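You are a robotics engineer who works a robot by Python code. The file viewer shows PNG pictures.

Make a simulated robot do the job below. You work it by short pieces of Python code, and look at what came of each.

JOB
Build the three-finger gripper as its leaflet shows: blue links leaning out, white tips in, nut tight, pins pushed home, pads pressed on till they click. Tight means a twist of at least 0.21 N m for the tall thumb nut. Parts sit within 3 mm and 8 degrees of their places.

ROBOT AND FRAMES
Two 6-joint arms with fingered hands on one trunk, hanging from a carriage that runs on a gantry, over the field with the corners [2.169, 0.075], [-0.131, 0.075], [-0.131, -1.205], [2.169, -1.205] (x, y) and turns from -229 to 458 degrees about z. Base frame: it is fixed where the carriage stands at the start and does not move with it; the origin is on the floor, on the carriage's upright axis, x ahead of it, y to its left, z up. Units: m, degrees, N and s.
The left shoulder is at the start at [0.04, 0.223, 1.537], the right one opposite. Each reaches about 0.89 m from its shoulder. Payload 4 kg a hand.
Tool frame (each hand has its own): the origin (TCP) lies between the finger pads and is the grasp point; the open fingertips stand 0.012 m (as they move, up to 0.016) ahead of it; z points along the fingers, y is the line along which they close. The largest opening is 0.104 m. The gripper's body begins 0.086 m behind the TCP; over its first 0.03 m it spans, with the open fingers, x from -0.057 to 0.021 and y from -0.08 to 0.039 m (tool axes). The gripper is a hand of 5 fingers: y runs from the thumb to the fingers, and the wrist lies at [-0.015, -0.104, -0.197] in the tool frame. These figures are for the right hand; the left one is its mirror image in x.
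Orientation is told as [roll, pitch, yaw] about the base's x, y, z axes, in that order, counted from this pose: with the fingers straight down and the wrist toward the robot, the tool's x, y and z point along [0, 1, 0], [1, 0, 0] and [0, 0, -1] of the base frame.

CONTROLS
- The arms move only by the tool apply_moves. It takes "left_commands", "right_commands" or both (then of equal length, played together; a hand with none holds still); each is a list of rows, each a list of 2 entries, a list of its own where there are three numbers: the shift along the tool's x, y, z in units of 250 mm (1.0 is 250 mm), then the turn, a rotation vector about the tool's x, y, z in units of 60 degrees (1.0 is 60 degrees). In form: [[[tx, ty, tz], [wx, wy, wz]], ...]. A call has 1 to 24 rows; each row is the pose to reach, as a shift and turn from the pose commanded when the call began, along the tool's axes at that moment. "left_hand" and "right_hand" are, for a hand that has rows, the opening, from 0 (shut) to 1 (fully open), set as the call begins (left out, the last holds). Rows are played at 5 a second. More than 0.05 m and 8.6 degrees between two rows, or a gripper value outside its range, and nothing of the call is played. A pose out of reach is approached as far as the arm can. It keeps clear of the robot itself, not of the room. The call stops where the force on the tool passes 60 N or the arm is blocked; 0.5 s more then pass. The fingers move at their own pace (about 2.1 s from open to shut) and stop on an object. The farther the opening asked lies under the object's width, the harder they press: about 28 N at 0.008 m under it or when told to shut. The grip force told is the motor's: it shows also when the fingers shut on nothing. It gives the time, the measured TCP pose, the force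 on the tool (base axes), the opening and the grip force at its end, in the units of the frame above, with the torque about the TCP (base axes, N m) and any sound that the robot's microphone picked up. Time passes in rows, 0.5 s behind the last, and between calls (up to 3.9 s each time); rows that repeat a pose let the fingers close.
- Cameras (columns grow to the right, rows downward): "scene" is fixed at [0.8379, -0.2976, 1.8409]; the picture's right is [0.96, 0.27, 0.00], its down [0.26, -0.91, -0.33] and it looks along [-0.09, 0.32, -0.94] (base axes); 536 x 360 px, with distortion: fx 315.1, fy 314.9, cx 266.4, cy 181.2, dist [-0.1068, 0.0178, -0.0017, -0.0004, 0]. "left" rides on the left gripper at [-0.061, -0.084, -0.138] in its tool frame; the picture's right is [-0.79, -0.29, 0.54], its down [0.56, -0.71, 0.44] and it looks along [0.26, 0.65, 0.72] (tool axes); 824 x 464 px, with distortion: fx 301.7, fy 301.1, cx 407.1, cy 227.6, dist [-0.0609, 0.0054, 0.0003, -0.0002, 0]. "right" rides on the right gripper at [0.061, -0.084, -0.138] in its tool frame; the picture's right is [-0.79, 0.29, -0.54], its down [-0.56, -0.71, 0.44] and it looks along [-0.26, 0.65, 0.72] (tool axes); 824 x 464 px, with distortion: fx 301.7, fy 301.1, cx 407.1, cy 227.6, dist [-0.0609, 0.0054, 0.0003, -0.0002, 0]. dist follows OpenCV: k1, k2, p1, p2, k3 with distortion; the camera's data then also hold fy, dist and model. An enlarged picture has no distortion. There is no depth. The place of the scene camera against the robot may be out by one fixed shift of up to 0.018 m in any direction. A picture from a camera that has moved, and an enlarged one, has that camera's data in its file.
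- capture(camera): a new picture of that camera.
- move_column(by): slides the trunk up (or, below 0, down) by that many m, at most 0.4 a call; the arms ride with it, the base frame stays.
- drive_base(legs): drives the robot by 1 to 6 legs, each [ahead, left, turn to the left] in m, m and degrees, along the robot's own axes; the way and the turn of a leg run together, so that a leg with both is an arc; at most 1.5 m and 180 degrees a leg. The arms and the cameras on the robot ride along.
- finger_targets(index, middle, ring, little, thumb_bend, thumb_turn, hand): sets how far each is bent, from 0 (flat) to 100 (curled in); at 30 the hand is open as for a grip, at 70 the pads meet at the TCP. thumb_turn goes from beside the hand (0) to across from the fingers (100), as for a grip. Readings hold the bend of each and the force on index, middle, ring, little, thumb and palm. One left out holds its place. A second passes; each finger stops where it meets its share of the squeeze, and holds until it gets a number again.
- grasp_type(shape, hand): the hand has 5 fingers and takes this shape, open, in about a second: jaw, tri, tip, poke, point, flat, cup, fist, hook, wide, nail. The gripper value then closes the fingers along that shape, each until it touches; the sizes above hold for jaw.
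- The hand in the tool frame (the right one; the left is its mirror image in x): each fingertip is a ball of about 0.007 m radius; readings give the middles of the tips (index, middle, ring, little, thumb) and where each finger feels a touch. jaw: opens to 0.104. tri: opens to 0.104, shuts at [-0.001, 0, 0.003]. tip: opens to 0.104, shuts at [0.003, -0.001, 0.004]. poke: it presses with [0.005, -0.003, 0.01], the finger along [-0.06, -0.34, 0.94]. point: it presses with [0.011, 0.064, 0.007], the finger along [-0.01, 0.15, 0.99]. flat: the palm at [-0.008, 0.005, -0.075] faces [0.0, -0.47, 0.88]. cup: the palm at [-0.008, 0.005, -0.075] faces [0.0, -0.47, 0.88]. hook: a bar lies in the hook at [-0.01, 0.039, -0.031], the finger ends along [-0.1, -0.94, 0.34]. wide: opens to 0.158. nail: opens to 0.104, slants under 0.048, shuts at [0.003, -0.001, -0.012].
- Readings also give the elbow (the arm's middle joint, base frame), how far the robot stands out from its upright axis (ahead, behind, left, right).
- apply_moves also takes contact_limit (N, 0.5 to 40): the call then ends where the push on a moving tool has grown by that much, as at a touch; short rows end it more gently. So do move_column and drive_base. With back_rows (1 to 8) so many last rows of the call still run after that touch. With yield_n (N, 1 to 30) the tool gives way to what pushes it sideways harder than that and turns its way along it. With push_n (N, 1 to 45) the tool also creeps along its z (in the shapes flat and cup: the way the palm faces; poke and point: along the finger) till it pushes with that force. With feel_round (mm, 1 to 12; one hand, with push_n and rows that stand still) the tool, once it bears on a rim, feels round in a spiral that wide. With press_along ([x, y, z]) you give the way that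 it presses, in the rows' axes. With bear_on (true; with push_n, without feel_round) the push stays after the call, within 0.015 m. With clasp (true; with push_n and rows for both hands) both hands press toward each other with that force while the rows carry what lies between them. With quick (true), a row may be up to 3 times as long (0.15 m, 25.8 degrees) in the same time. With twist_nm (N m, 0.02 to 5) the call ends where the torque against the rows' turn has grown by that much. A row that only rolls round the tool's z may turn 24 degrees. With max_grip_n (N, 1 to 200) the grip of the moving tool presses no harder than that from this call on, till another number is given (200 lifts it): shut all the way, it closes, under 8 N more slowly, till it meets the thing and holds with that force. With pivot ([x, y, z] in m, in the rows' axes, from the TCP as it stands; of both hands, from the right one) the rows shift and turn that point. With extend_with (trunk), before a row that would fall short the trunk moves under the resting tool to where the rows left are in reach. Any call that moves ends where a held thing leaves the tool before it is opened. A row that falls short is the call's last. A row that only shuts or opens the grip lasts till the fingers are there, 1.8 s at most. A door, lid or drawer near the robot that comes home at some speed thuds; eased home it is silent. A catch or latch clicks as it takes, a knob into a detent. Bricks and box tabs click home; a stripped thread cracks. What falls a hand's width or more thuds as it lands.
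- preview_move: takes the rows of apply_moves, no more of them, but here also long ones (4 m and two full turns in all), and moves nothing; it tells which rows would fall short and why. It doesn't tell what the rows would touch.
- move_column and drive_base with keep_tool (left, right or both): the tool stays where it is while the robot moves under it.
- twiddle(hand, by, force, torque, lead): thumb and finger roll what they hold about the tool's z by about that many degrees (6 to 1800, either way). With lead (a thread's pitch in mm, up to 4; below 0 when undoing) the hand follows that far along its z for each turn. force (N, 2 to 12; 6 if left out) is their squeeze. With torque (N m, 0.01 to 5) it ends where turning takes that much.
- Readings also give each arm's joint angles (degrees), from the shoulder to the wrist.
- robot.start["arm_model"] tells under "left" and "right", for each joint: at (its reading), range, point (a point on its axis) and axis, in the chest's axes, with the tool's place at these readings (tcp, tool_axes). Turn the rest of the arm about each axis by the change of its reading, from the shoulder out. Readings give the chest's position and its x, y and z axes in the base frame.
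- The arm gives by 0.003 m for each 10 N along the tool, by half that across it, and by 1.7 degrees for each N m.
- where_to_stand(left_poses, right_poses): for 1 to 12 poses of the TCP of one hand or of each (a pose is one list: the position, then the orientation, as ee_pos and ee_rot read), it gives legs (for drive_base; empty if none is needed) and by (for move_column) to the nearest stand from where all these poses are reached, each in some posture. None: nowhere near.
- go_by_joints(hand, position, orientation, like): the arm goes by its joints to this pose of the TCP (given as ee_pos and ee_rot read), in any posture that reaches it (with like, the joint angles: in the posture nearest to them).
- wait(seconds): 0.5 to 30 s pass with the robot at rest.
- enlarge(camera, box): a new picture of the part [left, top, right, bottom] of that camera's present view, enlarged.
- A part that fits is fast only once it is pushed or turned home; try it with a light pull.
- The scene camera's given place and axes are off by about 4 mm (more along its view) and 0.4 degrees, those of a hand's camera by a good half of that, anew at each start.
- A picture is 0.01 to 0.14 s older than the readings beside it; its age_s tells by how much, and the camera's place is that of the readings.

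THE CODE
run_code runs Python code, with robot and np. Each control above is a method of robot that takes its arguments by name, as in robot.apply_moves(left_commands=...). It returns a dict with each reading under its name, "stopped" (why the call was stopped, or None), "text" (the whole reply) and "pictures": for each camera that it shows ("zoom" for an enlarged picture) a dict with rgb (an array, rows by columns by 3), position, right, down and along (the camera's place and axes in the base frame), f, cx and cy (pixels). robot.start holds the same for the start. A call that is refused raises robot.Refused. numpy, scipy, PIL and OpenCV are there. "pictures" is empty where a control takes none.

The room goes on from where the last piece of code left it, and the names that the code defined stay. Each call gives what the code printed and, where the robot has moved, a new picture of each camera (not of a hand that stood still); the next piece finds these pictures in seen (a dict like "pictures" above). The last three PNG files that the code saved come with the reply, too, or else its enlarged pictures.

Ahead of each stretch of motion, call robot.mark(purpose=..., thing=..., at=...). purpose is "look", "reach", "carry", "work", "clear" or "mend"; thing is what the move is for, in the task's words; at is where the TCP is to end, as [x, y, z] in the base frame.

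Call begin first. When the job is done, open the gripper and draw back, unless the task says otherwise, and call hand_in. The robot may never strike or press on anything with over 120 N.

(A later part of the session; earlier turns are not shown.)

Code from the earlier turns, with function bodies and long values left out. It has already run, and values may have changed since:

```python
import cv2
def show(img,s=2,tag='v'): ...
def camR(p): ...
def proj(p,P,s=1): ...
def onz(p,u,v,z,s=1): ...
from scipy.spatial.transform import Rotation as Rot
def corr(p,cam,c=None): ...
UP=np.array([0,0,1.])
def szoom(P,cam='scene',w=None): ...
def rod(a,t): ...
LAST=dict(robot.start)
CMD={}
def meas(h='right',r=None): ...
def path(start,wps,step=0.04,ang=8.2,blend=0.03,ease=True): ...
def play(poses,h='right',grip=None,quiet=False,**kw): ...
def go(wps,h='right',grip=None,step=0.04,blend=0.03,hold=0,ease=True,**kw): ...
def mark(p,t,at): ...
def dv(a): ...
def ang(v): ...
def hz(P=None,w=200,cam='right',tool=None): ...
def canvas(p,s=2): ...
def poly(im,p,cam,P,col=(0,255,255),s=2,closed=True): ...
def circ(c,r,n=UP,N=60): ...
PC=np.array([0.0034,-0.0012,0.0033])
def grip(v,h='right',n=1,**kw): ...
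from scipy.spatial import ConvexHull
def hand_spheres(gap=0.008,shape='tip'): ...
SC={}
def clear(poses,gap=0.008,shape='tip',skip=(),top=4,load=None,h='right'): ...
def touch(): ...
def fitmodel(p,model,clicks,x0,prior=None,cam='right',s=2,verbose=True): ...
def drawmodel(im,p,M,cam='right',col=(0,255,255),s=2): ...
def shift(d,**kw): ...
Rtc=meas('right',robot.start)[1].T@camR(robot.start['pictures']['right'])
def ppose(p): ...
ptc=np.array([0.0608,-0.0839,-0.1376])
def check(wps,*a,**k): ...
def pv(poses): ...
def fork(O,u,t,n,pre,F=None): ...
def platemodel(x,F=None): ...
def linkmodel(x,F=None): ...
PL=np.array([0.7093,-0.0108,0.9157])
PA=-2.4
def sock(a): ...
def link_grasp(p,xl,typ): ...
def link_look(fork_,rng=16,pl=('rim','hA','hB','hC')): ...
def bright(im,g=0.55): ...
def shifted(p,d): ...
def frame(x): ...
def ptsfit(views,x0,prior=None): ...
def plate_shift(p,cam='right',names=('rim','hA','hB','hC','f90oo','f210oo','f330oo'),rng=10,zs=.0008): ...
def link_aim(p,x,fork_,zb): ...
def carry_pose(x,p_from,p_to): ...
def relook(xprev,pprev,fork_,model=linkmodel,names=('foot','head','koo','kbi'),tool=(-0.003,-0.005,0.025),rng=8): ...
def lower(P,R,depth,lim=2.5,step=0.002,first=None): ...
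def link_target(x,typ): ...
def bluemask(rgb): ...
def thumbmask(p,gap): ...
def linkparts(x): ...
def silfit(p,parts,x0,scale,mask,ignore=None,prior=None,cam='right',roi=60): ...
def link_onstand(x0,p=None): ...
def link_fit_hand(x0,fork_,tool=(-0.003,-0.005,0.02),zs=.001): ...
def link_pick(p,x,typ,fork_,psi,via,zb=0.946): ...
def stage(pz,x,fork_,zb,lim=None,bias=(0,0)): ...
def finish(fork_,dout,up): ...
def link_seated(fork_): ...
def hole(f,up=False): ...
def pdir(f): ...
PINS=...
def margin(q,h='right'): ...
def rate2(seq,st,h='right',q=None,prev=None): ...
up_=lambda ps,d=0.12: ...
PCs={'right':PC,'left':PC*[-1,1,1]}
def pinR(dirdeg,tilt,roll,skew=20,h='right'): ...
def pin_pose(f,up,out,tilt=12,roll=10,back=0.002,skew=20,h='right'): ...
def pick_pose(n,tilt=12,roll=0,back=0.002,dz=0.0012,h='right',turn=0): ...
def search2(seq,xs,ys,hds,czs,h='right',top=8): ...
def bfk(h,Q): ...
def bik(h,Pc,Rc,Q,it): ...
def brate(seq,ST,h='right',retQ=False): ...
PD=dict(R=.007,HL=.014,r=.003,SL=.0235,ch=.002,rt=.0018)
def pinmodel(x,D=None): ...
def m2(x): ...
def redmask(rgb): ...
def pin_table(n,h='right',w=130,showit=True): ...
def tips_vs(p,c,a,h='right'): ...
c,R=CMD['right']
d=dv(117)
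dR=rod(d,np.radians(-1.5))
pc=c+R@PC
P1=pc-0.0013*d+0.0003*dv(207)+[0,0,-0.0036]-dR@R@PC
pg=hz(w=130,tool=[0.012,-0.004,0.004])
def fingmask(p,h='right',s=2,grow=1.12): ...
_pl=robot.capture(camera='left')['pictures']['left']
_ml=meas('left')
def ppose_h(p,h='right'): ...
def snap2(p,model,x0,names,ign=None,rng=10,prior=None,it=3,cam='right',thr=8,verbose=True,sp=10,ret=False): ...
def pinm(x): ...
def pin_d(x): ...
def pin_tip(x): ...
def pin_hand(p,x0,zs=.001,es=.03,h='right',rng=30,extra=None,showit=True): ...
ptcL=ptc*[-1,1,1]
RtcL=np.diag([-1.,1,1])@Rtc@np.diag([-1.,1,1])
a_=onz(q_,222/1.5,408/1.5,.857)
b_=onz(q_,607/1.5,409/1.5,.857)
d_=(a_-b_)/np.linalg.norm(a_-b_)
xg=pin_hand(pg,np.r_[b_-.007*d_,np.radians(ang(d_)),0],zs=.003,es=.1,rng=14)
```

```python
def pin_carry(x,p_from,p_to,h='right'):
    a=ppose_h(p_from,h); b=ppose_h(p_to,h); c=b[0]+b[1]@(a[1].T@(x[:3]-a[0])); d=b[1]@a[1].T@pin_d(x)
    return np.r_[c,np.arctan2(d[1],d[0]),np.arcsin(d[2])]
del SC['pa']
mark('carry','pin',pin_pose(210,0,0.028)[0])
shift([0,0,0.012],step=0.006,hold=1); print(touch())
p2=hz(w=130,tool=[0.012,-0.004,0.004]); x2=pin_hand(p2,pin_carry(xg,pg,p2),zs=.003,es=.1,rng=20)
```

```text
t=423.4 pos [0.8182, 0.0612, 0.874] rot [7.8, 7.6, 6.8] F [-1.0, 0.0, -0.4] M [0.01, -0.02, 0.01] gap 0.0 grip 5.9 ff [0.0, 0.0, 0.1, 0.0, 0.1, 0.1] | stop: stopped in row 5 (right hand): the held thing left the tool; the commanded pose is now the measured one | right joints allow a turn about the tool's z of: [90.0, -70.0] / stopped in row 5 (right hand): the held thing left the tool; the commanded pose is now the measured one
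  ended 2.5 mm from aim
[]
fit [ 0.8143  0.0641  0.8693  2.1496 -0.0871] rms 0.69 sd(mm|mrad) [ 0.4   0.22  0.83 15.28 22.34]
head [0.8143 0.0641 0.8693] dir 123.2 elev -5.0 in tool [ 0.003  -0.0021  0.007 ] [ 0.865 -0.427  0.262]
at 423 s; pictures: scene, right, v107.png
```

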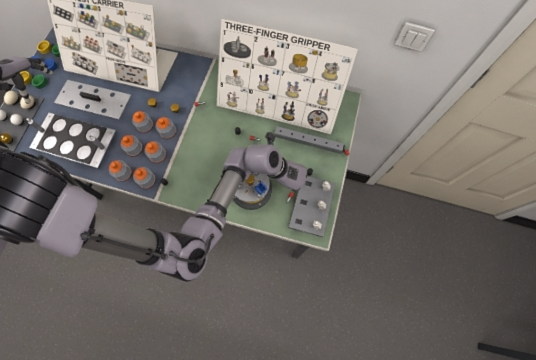

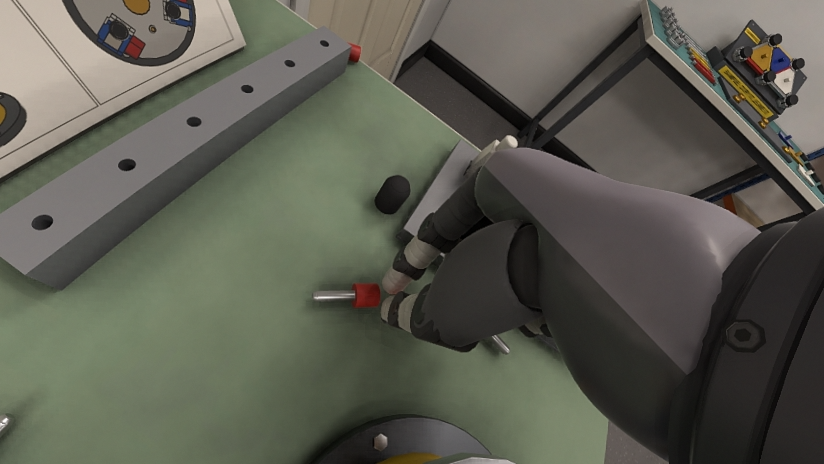

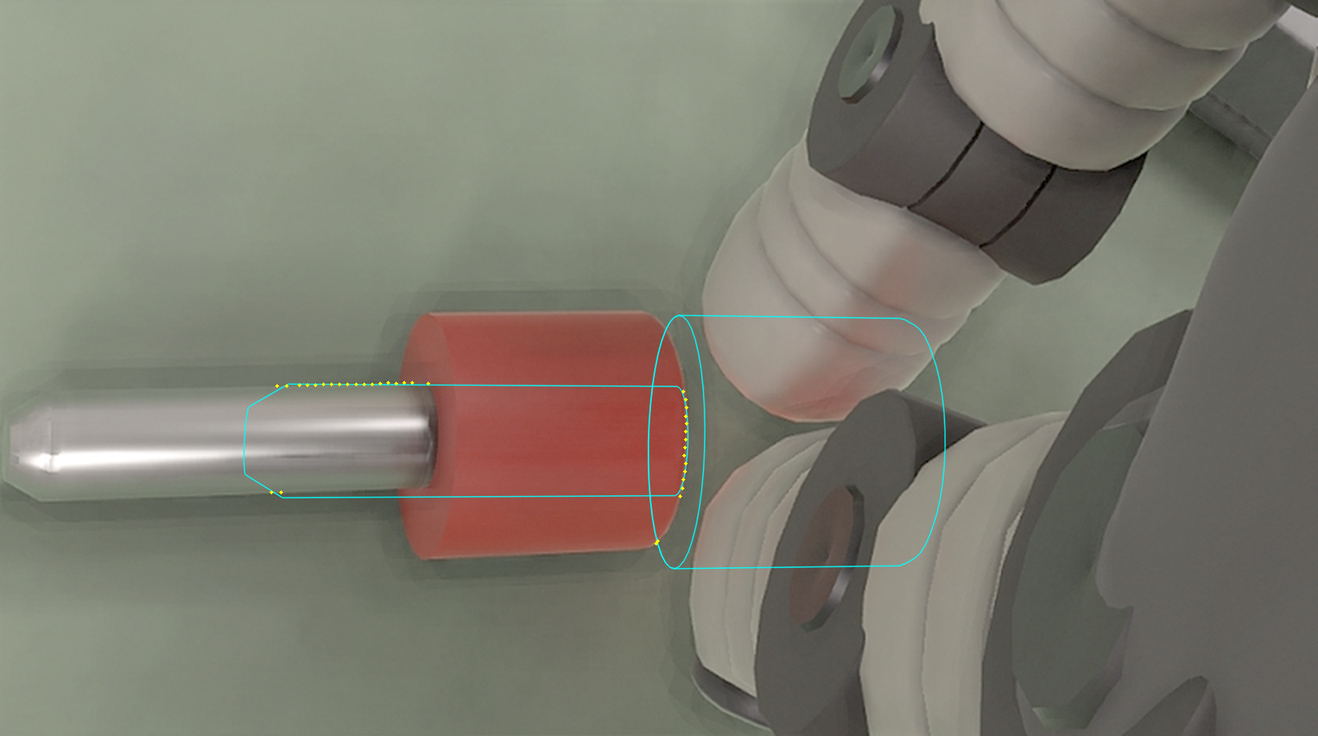

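```python
PINS['a']=((0.810,0.072),126)
p3=hz(P=[0.803,0.082,0.857],w=150); q_=corr(p3,'right'); mk=redmask(p3['rgb']); ys,xs=np.nonzero(mk); c_=onz(q_,np.median(xs),np.median(ys),.857); print(c_)
PINS['a']=(tuple(c_[:2]),126); p,xp=pin_table('a',w=150); PINS['a']=(tuple(xp[:2]),np.degrees(xp[2]))
for turn in (-7,-12,-17):
  for t in (6,10,14):
    for r in (0,-1.5): print(turn,t,r,clear([pick_pose('a',t,r,back=0.001,dz=.0015,turn=turn)],0.025,'tip',skip=('table',),top=3))
z=szoom([0.76,0.03,1.0],w=110) if 0 else None
```

```text
[0.8112 0.0749 0.857 ]
sil [0.8106 0.0753 2.1971] 1568
fit [0.8106 0.0753 2.1981] rms 0.44 sd(mm|mrad) [0.02 0.02 1.44]
pin a [0.8106 0.0753] 125.9
-7 6 0 k90:-3(wrist@0), rack:15(index@0), k330:16(wrist@0)
-7 6 -1.5 k90:0(wrist@0), rack:15(index@0), k330:19(wrist@0)
-7 10 0 k90:1(wrist@0), k330:9(wrist@0), rack:15(index@0)
-7 10 -1.5 k90:4(wrist@0), k330:12(wrist@0), rack:14(index@0)
-7 14 0 k330:2(wrist@0), k90:6(wrist@0), rack:14(index@0)
-7 14 -1.5 k330:6(wrist@0), k90:9(wrist@0), rack:13(index@0)
-12 6 0 k90:-6(wrist@0), rack:14(index@0), k330:20(wrist@0)
-12 6 -1.5 k90:-3(wrist@0), rack:14(index@0), k330:23(wrist@0)
-12 10 0 k90:-3(wrist@0), k330:12(wrist@0), rack:14(index@0)
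-12 10 -1.5 k90:1(wrist@0), rack:13(index@0), k330:15(wrist@0)
-12 14 0 k90:0(wrist@0), k330:3(wrist@0), rack:13(index@0)
-12 14 -1.5 k90:4(wrist@0), k330:7(wrist@0), rack:13(index@0)
-17 6 0 k90:-9(wrist@0), rack:14(index@0), k330:25(wrist@0)
-17 6 -1.5 k90:-5(wrist@0), rack:13(index@0), pb:25(curled@0)
-17 10 0 k90:-7(wrist@0), rack:13(index@0), k330:16(wrist@0)
-17 10 -1.5 k90:-3(wrist@0), rack:13(index@0), k330:18(wrist@0)
-17 14 0 k90:-4(wrist@0), k330:6(wrist@0), rack:13(index@0)
-17 14 -1.5 k90:-0(wrist@0), k330:9(wrist@0), rack:13(index@0)
at 423 s; pictures: v108.png
```

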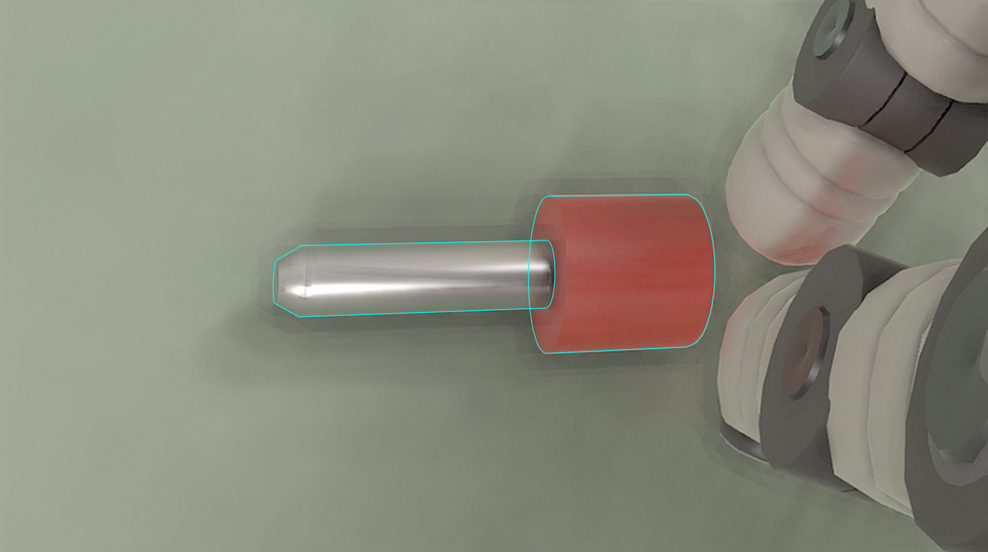

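```python
for turn in (-3,0,4):
  for t in (4,7,10,12):
    for r in (0,-1.5): print(turn,t,r,clear([pick_pose('a',t,r,back=0.001,dz=.0015,turn=turn)],0.025,'tip',skip=('table','rack'),top=2))
z=szoom([0.745,0.03,1.0],w=100); zb=dict(z); zb['rgb']=bright(z['rgb']); im=canvas(zb); m=meas(); q=corr(z,'scene')
for k in ('wrist','cam'):
    for s_ in hand_spheres(.01)[k]:
        c=m[0]+m[1]@s_[:3]; poly(im,z,'scene',circ(c,s_[3],c-q['position'],40))
for f in (90,210,330): drawmodel(im,z,{'h':linkmodel([*sock(f),np.radians(f+PA),0,0])['head']},cam='scene',col=(255,0,255))
show(im,1)
```

```text
-3 4 0 k90:-3(wrist@0), k330:17(wrist@0)
-3 4 -1.5 k90:1(wrist@0), k330:20(wrist@0)
-3 7 0 k90:0(wrist@0), k330:12(wrist@0)
-3 7 -1.5 k90:4(wrist@0), k330:15(wrist@0)
-3 10 0 k90:4(wrist@0), k330:7(wrist@0)
-3 10 -1.5 k90:8(wrist@0), k330:11(wrist@0)
-3 12 0 k330:4(wrist@0), k90:7(wrist@0)
-3 12 -1.5 k330:8(wrist@0), k90:10(wrist@0)
0 4 0 k90:-1(wrist@0), k330:15(wrist@0)
0 4 -1.5 k90:2(wrist@0), k330:18(wrist@0)
0 7 0 k90:3(wrist@0), k330:10(wrist@0)
0 7 -1.5 k90:6(wrist@0), k330:14(wrist@0)
0 10 0 k330:6(wrist@0), k90:7(wrist@0)
0 10 -1.5 k330:10(wrist@0), k90:11(wrist@0)
0 12 0 k330:4(wrist@0), k90:11(wrist@0)
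0 12 -1.5 k330:8(wrist@0), k90:14(wrist@0)
4 4 0 k90:2(wrist@0), k330:12(wrist@0)
4 4 -1.5 k90:5(wrist@0), k330:16(wrist@0)
4 7 0 k90:6(wrist@0), k330:9(wrist@0)
4 7 -1.5 k90:10(wrist@0), k330:13(wrist@0)
4 10 0 k330:6(wrist@0), k90:11(wrist@0)
4 10 -1.5 k330:10(wrist@0), k90:14(wrist@0)
4 12 0 k330:4(wrist@0), k90:15(cam@0)
4 12 -1.5 k330:8(wrist@0), k90:18(wrist@0)
at 423 s; pictures: v109.png
```

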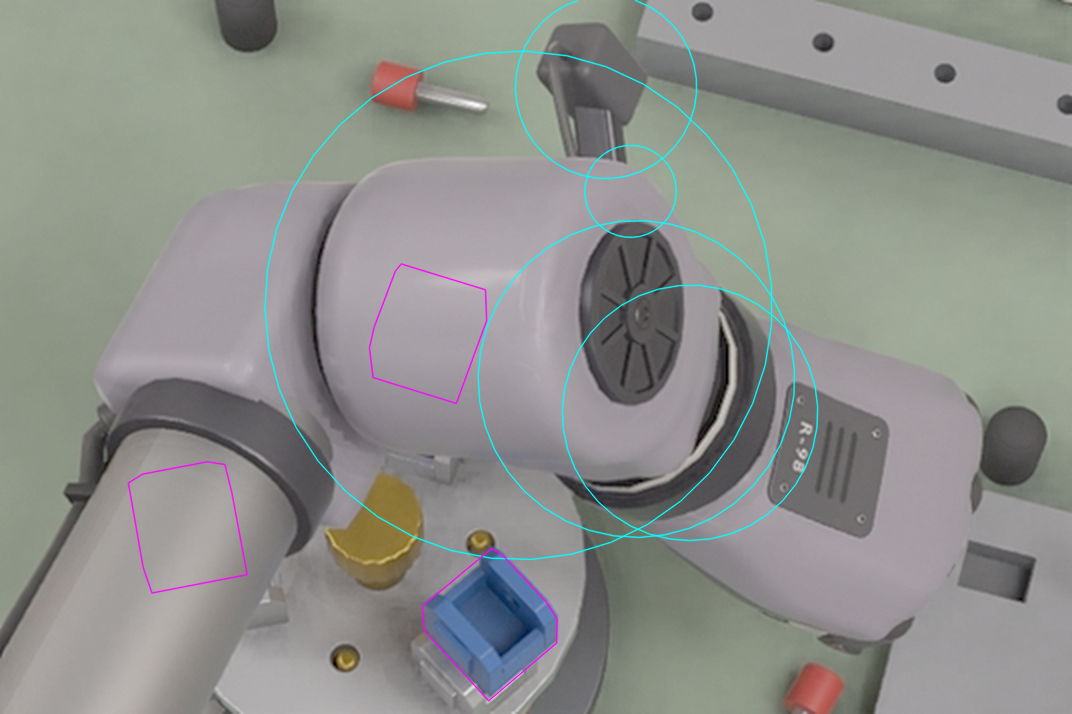

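```python
PC0=PC.copy()
pk=pick_pose('a',9,0,back=0.001,dz=.0042)
mark('mend','pin',pk[0])
c,R=CMD['right']
w=[(np.r_[(c[:2]*.3+pk[0][:2]*.7),pk[0][2]+.014],pk[1])]
ps=path(CMD['right'],w,step=.004); ps+=path(ps[-1],[(pk[0]+[0,0,.008],pk[1]),pk],step=.006,blend=.003)
print(pv(ps),len(ps)); play(ps,grip=0.245)
p,xp=pin_table('a',w=150); tips_vs(p,np.r_[xp[:2],.857],np.degrees(xp[2]))
```

```text
every row is in reach 8
t=425.4 pos [0.8137, 0.071, 0.8641] rot [8.6, 2.9, 15.8] F [-0.2, 0.1, 0.1] M [-0.01, 0.01, 0.04] gap 0.0278 grip 0.0 ff [0.0, 0.0, 0.1, 0.1, 0.0, 0.0] | stop: None | right joints allow a turn about the tool's z of: [100.0, -130.0]
sil [0.8111 0.0757 2.1981] 1862
fit [0.811  0.0756 2.195 ] rms 0.31 sd(mm|mrad) [0.02 0.02 1.41]
pin a [0.811  0.0756] 125.8
index/thumb along,left,up (mm) [[-4.9, -20.8, 3.9], [2.3, 20.7, 5.1]]
at 425 s; pictures: scene, right, v110.png
```

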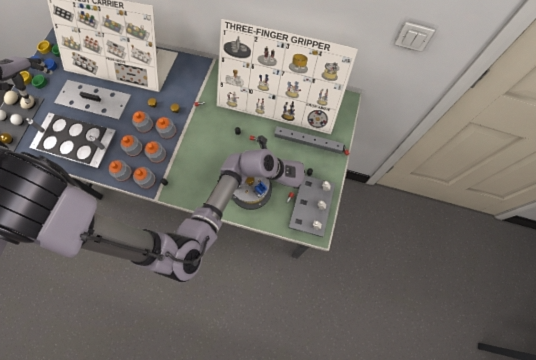

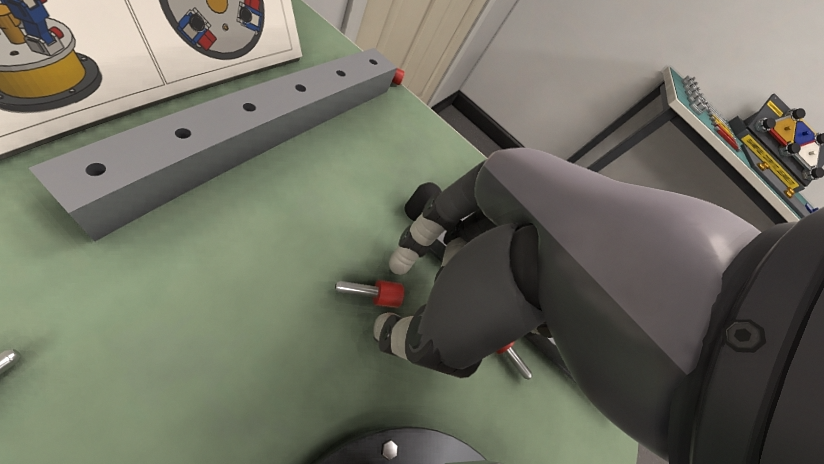

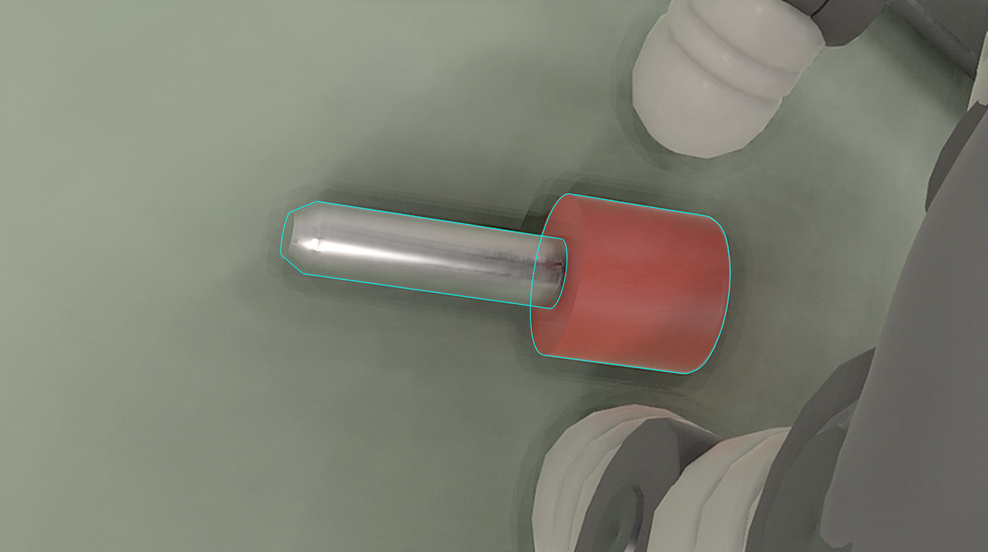

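```python
play([CMD['right']]*4,push_n=3); print(touch())
grip(0.0,n=5,max_grip_n=6,push_n=3); print(touch(),LAST['right_fingertips'])
pg=hz(w=130,tool=[0.012,-0.004,0.004]); 
def pin_first(pg,z=.857,h='right',dirdeg=None):
    q_=corr(pg,h); f=lambda x:pinmodel([x[0],x[1],z,x[2]]); m=ppose_h(pg,h); c0=m[0]+m[1]@(PCs[h]+[0,-.001,.002])
    mk=redmask(pg['rgb']); ig=fingmask(pg,h,s=1); x0=np.r_[c0[:2],np.radians(dirdeg)]
    x=silfit(pg,lambda x:[f(x)['head']],x0,[.001,.001,.03],mk,ig,cam=h,prior=lambda x:[(x[2]-x0[2])/.05])
    return np.r_[x[:2],z,x[2],0]
xg=pin_hand(pg,pin_first(pg,dirdeg=126),zs=.003,es=.1,rng=30)
```

```text
t=426.5 pos [0.8156, 0.0706, 0.8626] rot [8.5, 2.8, 15.9] F [0.0, 0.1, 3.7] M [0.03, -0.06, -0.01] gap 0.0259 grip 0.1 ff [4.8, 0.0, 0.0, 0.1, 0.0, 0.1] | stop: None | right joints allow a turn about the tool's z of: [100.0, -130.0]
['right_touch: [[0.0027, 0.0192, 0.0116], -, -, -, -]']
t=428.6 pos [0.8135, 0.0704, 0.8625] rot [8.5, 2.9, 15.9] F [0.4, 0.7, 3.5] M [0.02, 0.0, -0.03] gap 0.0094 grip 6.1 ff [8.1, 0.0, 0.0, 0.0, 5.0, 0.0] | stop: None | right joints allow a turn about the tool's z of: [100.0, -130.0]
['right_touch: [[0.003, 0.0058, 0.0074], -, -, -, [0.0028, -0.0095, 0.0035]]'] [[0.0057, 0.0079, 0.004], [-0.0107, -0.0035, -0.0566], [-0.0261, -0.0058, -0.0633], [-0.0422, -0.0088, -0.0692], [-0.0007, -0.0149, 0.0025]]
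sil [0.808  0.0738 2.2169] 2146
fit [0.8082 0.0738 0.8566 2.2327 0.0227] rms 0.22 sd(mm|mrad) [0.12 0.03 0.23 2.37 5.29]
head [0.8082 0.0738 0.8566] dir 127.9 elev 1.3 in tool [ 0.0031 -0.0039  0.0058] [ 0.917 -0.376  0.135]
at 429 s; pictures: scene, right, v111.png
```

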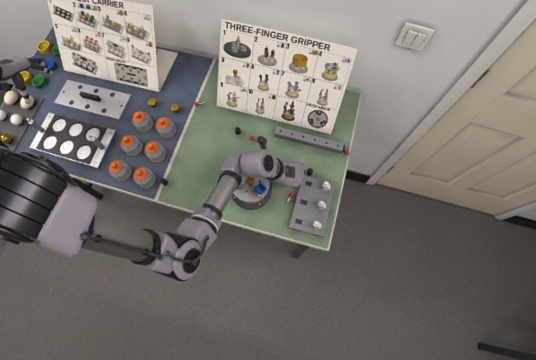

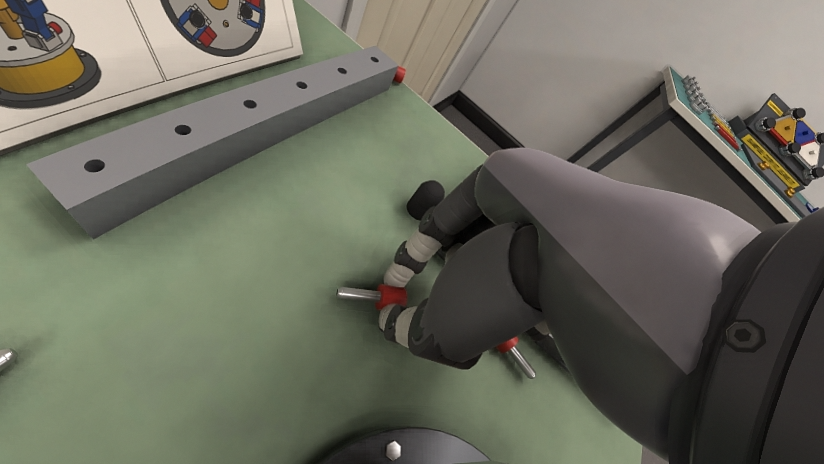

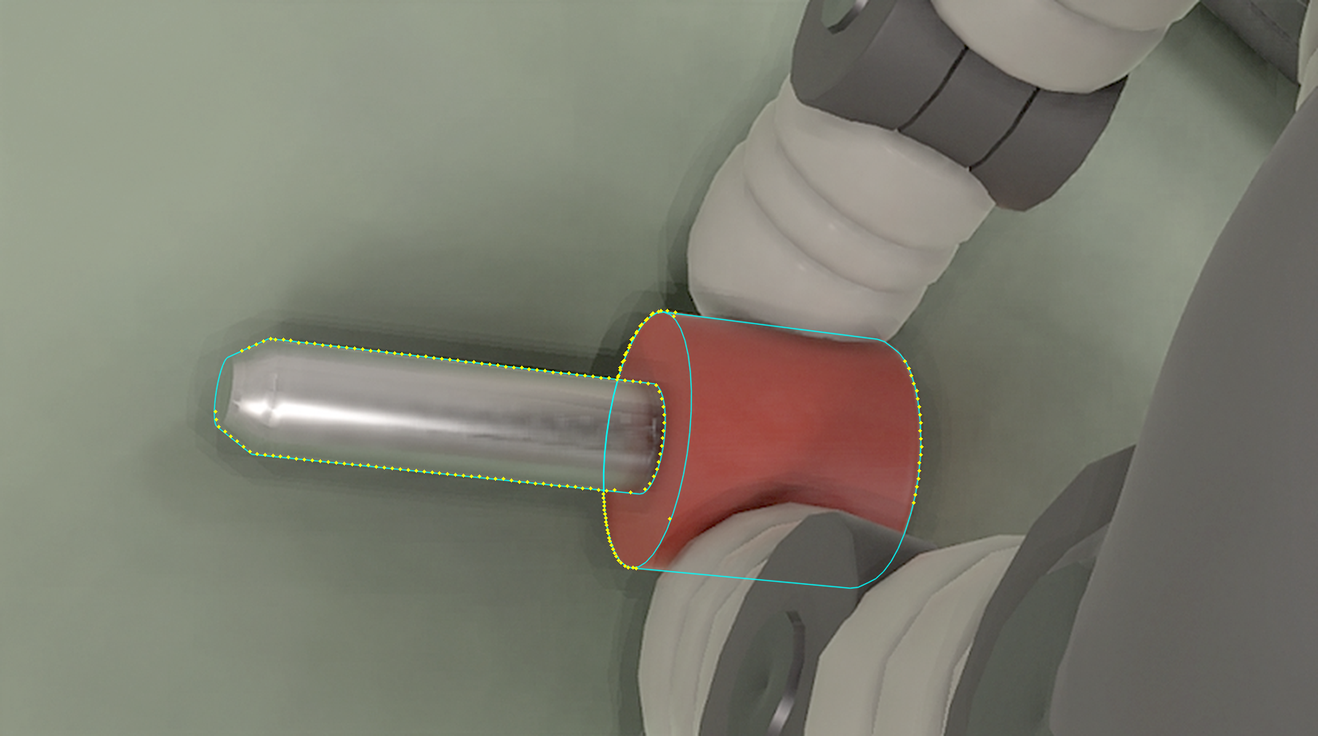

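```python
mark('carry','pin',pin_pose(210,0,0.028)[0])
shift([0,0,0.014],step=0.007,hold=1); print(touch(),LAST['right_fingertips'])
p2=hz(w=130,tool=[0.012,-0.004,0.004]); x2=pin_hand(p2,pin_carry(xg,pg,p2),zs=.003,es=.1,rng=30)
```

```text
t=429.8 pos [0.8132, 0.0711, 0.874] rot [8.6, 2.9, 16.1] F [0.6, 0.7, 0.0] M [-0.01, 0.01, -0.02] gap 0.0094 grip 5.4 ff [4.8, 0.0, 0.0, 0.0, 4.7, 0.0] | stop: None | right joints allow a turn about the tool's z of: [110.0, -140.0]
['right_touch: [[0.0041, 0.0043, 0.0042], -, -, -, [0.0021, -0.0098, 0.005]]'] [[0.0057, 0.0079, 0.004], [-0.0098, -0.0031, -0.0583], [-0.0262, -0.0046, -0.0653], [-0.0427, -0.0078, -0.0701], [-0.0007, -0.0149, 0.0025]]
fit [0.8084 0.072  0.8679 2.2204 0.0105] rms 0.17 sd(mm|mrad) [0.15 0.03 0.29 2.31 4.43]
head [0.8084 0.072  0.8679] dir 127.2 elev 0.6 in tool [ 0.003  -0.0035  0.0064] [ 0.92  -0.365  0.146]
at 430 s; pictures: scene, right, v112.png
```

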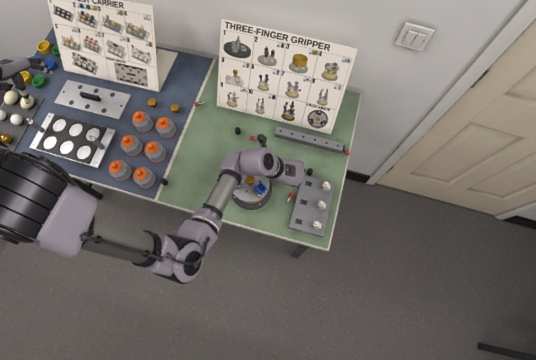

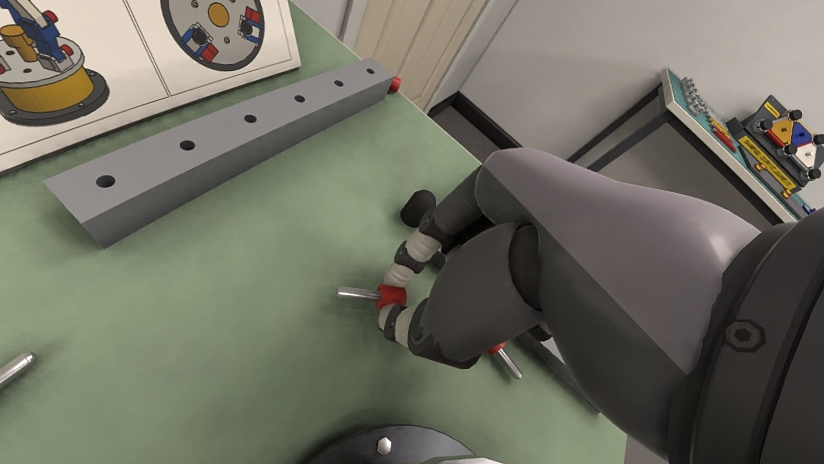

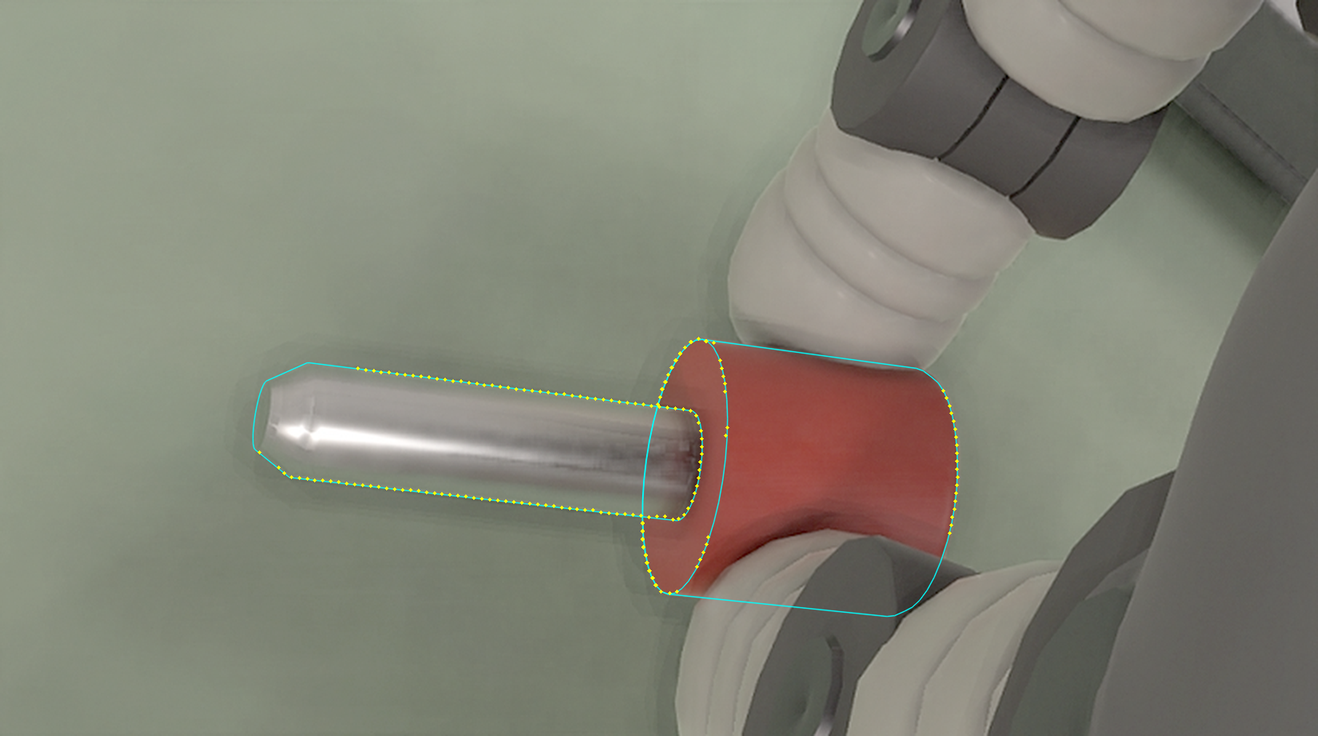

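```python
def inhand(x,p,h='right'):
    m=ppose_h(p,h); return m[1].T@(x[:3]-m[0]),m[1].T@pin_d(x)
def align(a,b):
    v=np.cross(a,b); s=np.linalg.norm(v); return np.eye(3) if s<1e-9 else rod(v/s,np.arctan2(s,a@b))
def pin_goal(ih,f,up,out,tilt,roll,h='right'):
    d=pdir(f); Rn=pinR(f+PA-90,tilt,roll,h=h); R=align(Rn@ih[1],d)@Rn
    return hole(f,up)-(0.0123+.007+out)*d-R@ih[0],R
def pinload(ih): return [[*(ih[0]+ih[1]*a),r] for a,r in ((0,.009),(.014,.003),(.021,.003),(.028,.003))]
ih=inhand(x2,p2)
G=lambda out:pin_goal(ih,210,0,out,9,11)
print(clear([G(0)],.0094,'tip'))
c,R=CMD['right']; g=G(0.029)
w=[(np.r_[c[:2]+[0.002,0],1.02],R),(np.r_[g[0][:2]-0.004*pdir(210)[:2],1.02],g[1]),(g[0]-0.004*pdir(210)+[0,0,.02],g[1]),g]
check(w,gap=.0094,load=pinload(ih),skip=('table',),blend=.035)
print(pv([G(o) for o in (.029,.01,-.004)]))
```

```text
plate:-1(thumb@0), k210:2(thumb@0), mC:12(index@0), nutf:13(index@0)
ik ok min|j5| 64 maxstep 11 end [-33   7 112 -41 -68 101]
11 rows; plate:2(load@11), k210:7(load@8), ring:14(load@11), k90:14(wrist@0) ; every row is in reach
every row is in reach
at 430 s; pictures: scene
```

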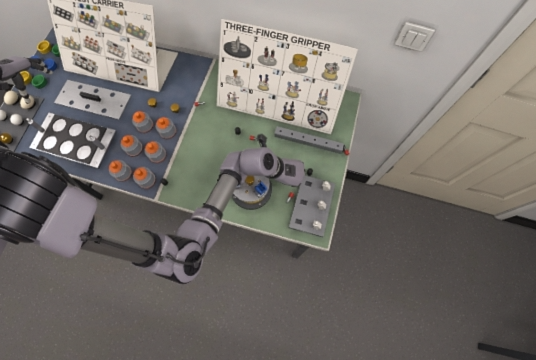

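```python
go(w,step=0.03,blend=.035,hold=1); print(touch(),LAST['right_fingertips'])
pw=hz(w=300,tool=[0.02,0.01,0.01]); dH=plate_shift(pw)
pb=dict(pw); pb['rgb']=bright(pw['rgb']); im=canvas(pb); drawmodel(im,shifted(pw,dH),platemodel([*PL,np.radians(PA)]),col=(255,0,255)); drawmodel(im,shifted(pw,dH),linkmodel([*sock(210),np.radians(210+PA),0,0]),col=(0,255,0)); show(im,1)
pz=shifted(hz(w=160,tool=[0.024,-0.010,0.008]),dH)
x3=pin_hand(pz,pin_carry(x2,p2,pz),zs=.002,es=.05,rng=14)
def pin_rep(x,f,up=0):
    for nm,P in (('tip',pin_tip(x)),('head',x[:3])):
        e=(P-hole(f,up))*1000; print(nm,'along %.2f out %.2f up %.2f'%(e@pdir(f),e@dv(f+PA),e[2]),end=' | ')
    print('dir err %.1f elev %.1f'%((np.degrees(x[3])-(f+PA-90)+180)%360-180,np.degrees(x[4])),'short of home %.1f'%(-(x[:3]-hole(f,up))@pdir(f)*1000-19.3))
pin_rep(x3,210)
```

```text
t=433.5 pos [0.6964, -0.0758, 0.9309] rot [11.9, -7.7, 5.6] F [0.7, -0.7, -0.1] M [0.01, 0.01, 0.02] gap 0.0094 grip 6.3 ff [4.6, 0.0, 0.0, 0.0, 4.5, 0.0] | stop: None | right joints allow a turn about the tool's z of: [70.0, -80.0]
['right_touch: [[0.0035, 0.0047, 0.0051], -, -, -, [0.0025, -0.0097, 0.0038]]'] [[0.0057, 0.0079, 0.004], [-0.0098, -0.0031, -0.0583], [-0.0262, -0.0046, -0.0653], [-0.0427, -0.0078, -0.0701], [-0.0007, -0.0149, 0.0025]]
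fit [ 0.7104 -0.0104  0.9157] rms 1.51 sd(mm|mrad) [0.04 0.02 0.07]
fit [ 0.6932 -0.0722  0.9244  2.034  -0.0033] rms 0.31 sd(mm|mrad) [0.15 0.03 0.2  2.66 3.6 ]
head [ 0.6932 -0.0722  0.9244] dir 116.5 elev -0.2 in tool [ 0.0029 -0.0033  0.007 ] [ 0.923 -0.354  0.149]
tip along -16.30 out 0.15 up -2.39 | head along -46.90 out 0.72 up -2.29 | dir err -1.1 elev -0.2 short of home 27.6
at 433 s; pictures: scene, right, v113.png, v114.png
```

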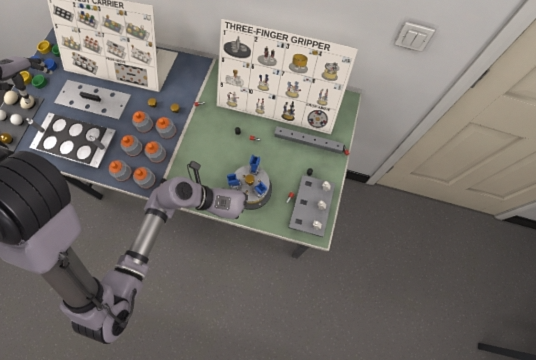

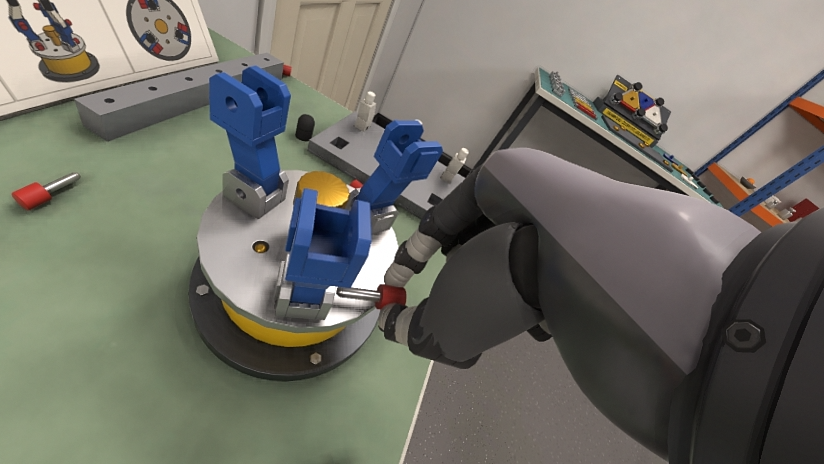

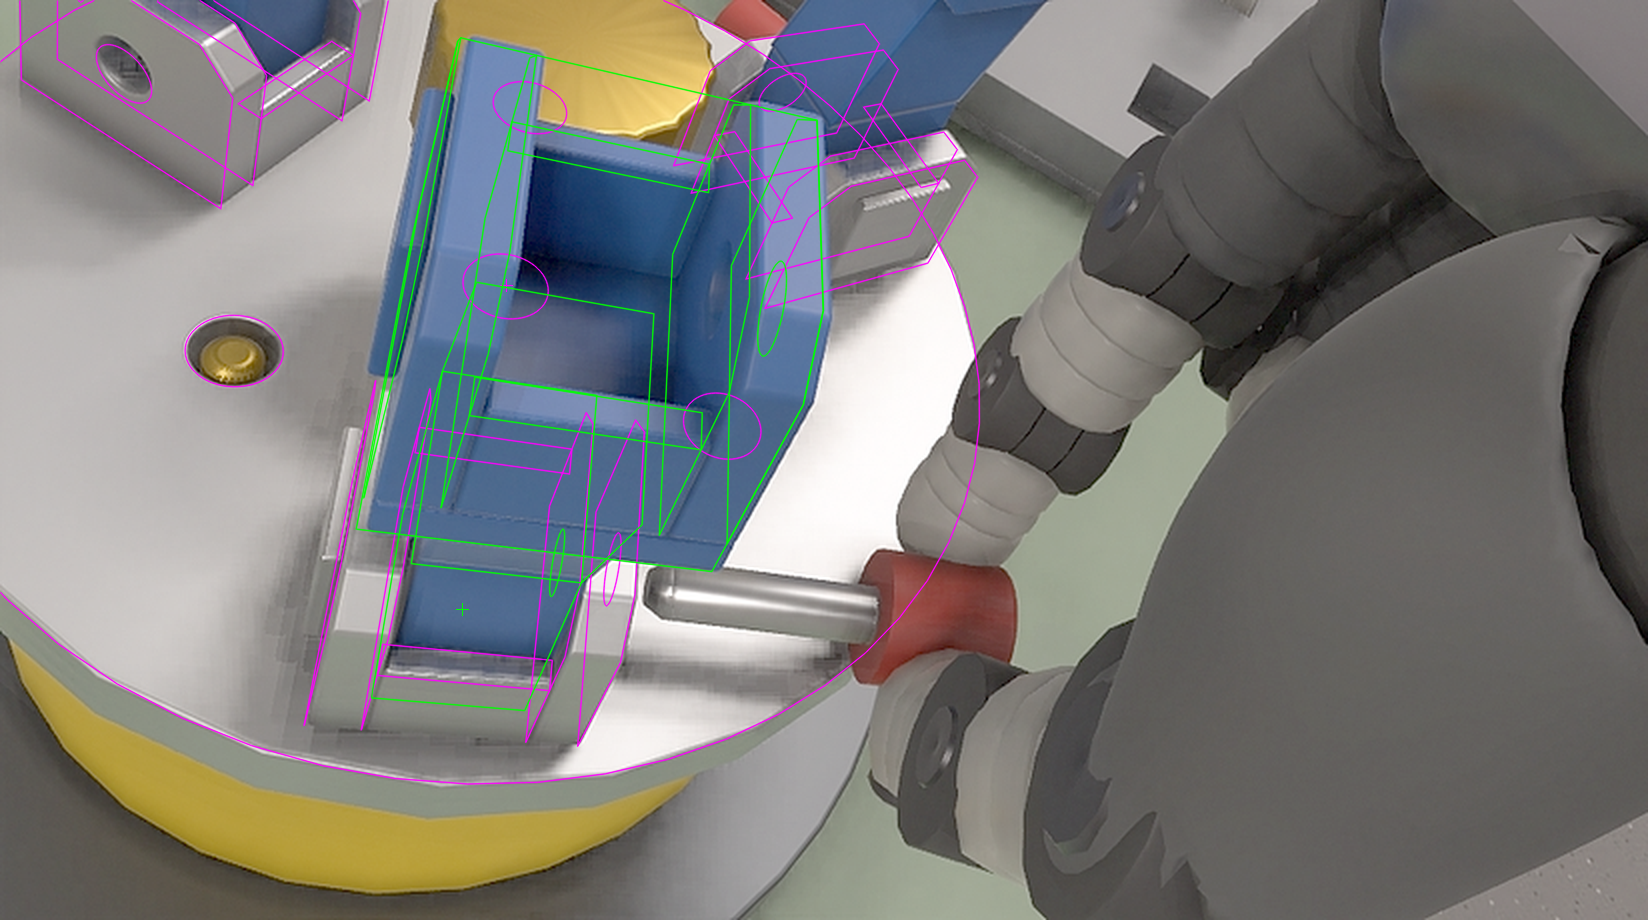

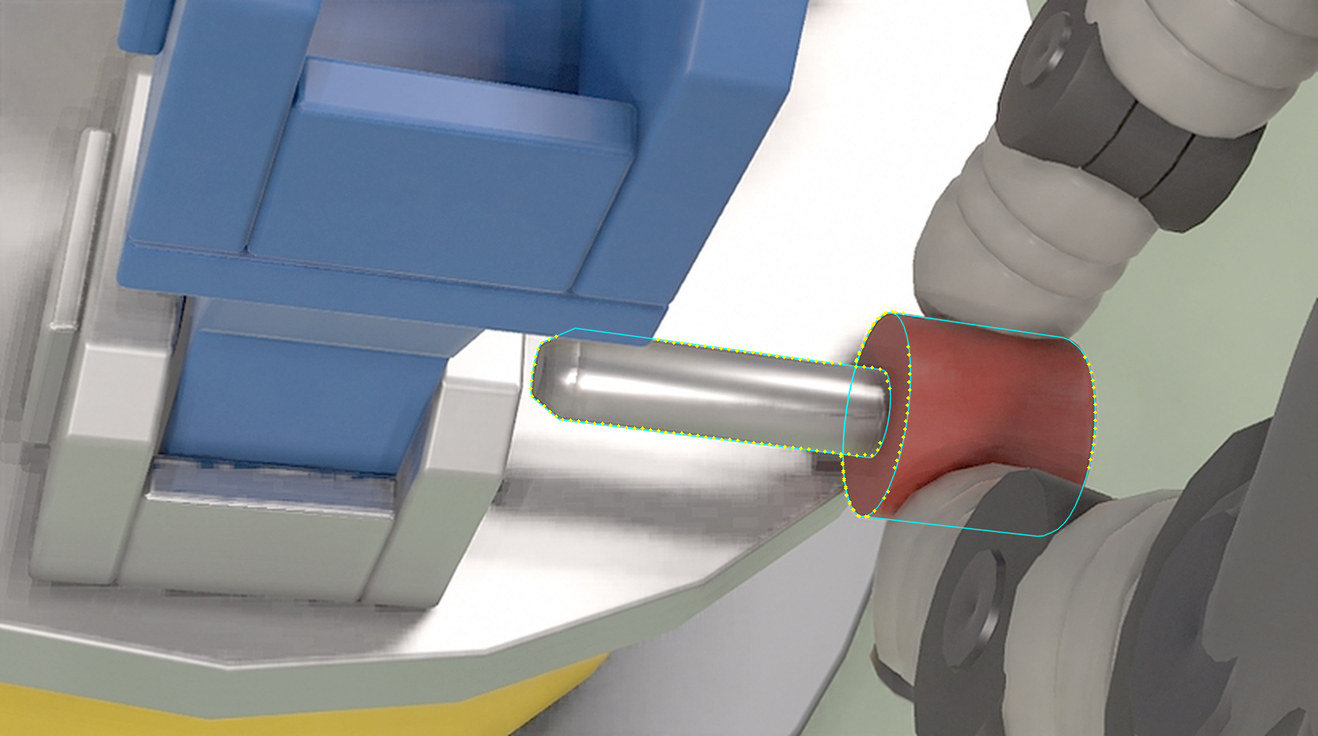

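```python
z=szoom(hole(210)+[0.02,0,0],w=60); zb=dict(z); zb['rgb']=bright(z['rgb']); show(zb,2)
print(CMD['right'][0],meas()[0],ppose(pz)[0])
```

```text
[ 0.6976 -0.077   0.9328] [ 0.6964 -0.0758  0.9309] [ 0.696  -0.0762  0.931 ]
at 433 s; pictures: v115.png
```

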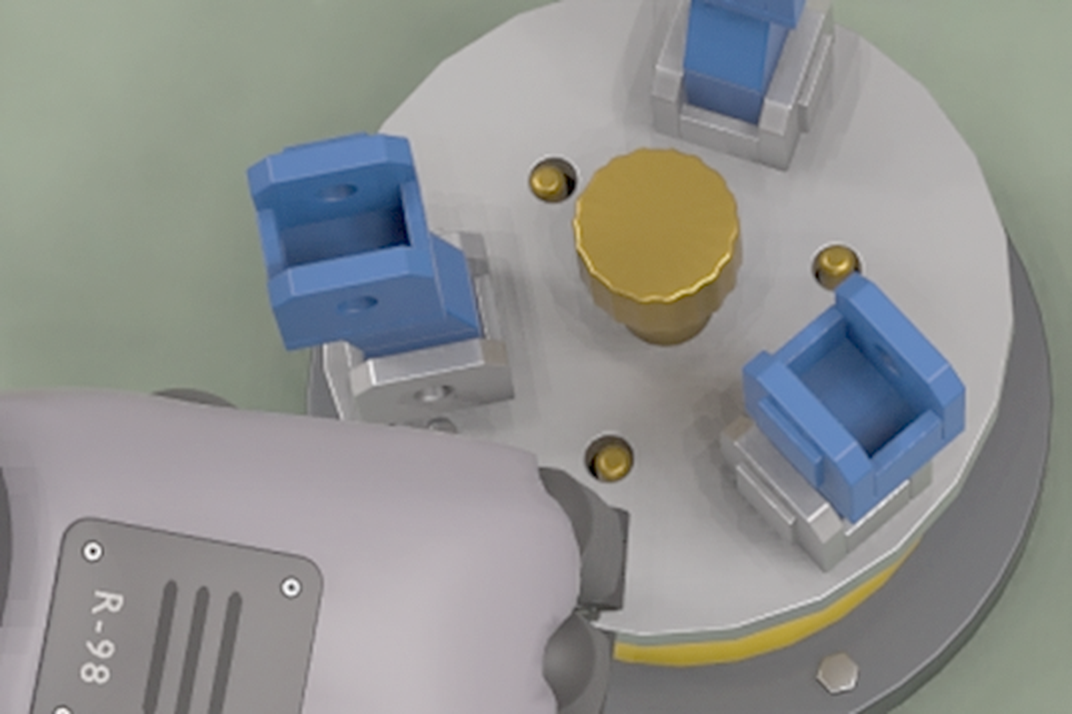

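```python
def aim_h(p,P_now,P_to,dR,h='right'):
    m=ppose_h(p,h); new=np.array(P_to)+dR@(m[0]-np.array(P_now)); return CMD[h][0]+(new-m[0]),dR@CMD[h][1]
def pin_aim(p,x,f,up,h='right',bias=(0,0),square=1.0):
    t=pin_tip(x); d=pdir(f); H_=hole(f,up); dR=Rot.from_rotvec(square*Rot.from_matrix(align(pin_d(x),d)).as_rotvec()).as_matrix()
    return aim_h(p,t,H_+d*((t-H_)@d)+bias[0]*dv(f+PA)+[0,0,bias[1]],dR,h)
def pin_slide(P,R,f,dist,lim,h='right',step=0.002,pre=2,**kw):
    n=int(np.ceil(dist/step)); ps=[(P,R)]*pre+[(P+pdir(f)*dist*k/n,R) for k in range(1,n+1)]; m0=meas(h)[0]
    r=play(ps,h,contact_limit=lim,**kw); F=np.array(r[h+'_force']); print('moved %.1f'%((meas(h)[0]-m0)@pdir(f)*1000),'F along %.1f out %.1f up %.1f'%(F@pdir(f),F@dv(f+PA),F[2])); return r
P,R=pin_aim(pz,x3,210,0,bias=(0.0001,0))
mark('work','pin',P+pdir(210)*0.0276)
pin_slide(P,R,210,0.016,2.5)
def pin_look(xprev,pprev,f,up=0,h='right',zs=.001,es=.05,w=160):
    sg=1 if h=='right' else -1
    pw=hz(w=300,tool=[0.02*sg,0.01,0.01],cam=h); dH=plate_shift(pw,cam=h); pz=shifted(hz(w=w,tool=[0.018*sg,-0.008,0.008],cam=h),dH)
    x0=pin_carry(xprev,pprev,pz,h); mk=np.zeros((928,1648),np.uint8)[:pz['rgb'].shape[0]*2]
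    M=linkmodel([*sock(f),np.radians(f+PA),0,0]); fk_=fork(sock(f),dv(f+PA),pdir(f),UP,'f')
    for P_ in (M['head'],np.vstack([fk_['foo'],fk_['fbo']])): cv2.fillConvexPoly(mk,cv2.convexHull(proj(corr(pz,h),P_,2).astype(np.float32)).astype(np.int32),1)
    x=pin_hand(pz,x0,zs=zs,es=es,rng=20,h=h,extra=cv2.dilate(mk,np.ones((25,25),np.uint8))>0); pin_rep(x,f,up); return pz,x
pz4,x4=pin_look(x3,pz,210); print(touch())
```

```text
t=435.8 pos [0.6898, -0.0623, 0.933] rot [11.9, -7.6, 6.7] F [-0.5, -0.2, -0.3] M [0.0, 0.03, 0.02] gap 0.0126 grip 3.1 ff [2.1, 0.1, 0.0, 0.1, 2.7, 0.0] | stop: None | right joints allow a turn about the tool's z of: [70.0, -90.0]
moved 15.0 F along 0.1 out 0.5 up -0.3
fit [ 0.7099 -0.0096  0.9155] rms 1.49 sd(mm|mrad) [0.04 0.02 0.06]
fit [ 0.6865 -0.058   0.9273  2.0407  0.0335] rms 0.36 sd(mm|mrad) [0.24 0.08 0.37 8.69 5.92]
head [ 0.6865 -0.058   0.9273] dir 116.9 elev 1.9 in tool [ 0.0035 -0.0036  0.0062] [ 0.934 -0.339  0.115]
tip along -0.71 out -0.31 up 1.66 | head along -31.29 out 0.05 up 0.64 | dir err -0.7 elev 1.9 short of home 12.0
['right_touch: [[0.0035, 0.004, 0.0039], -, -, -, [0.0024, -0.0105, 0.0038]]']
at 436 s; pictures: scene, right, v116.png
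```

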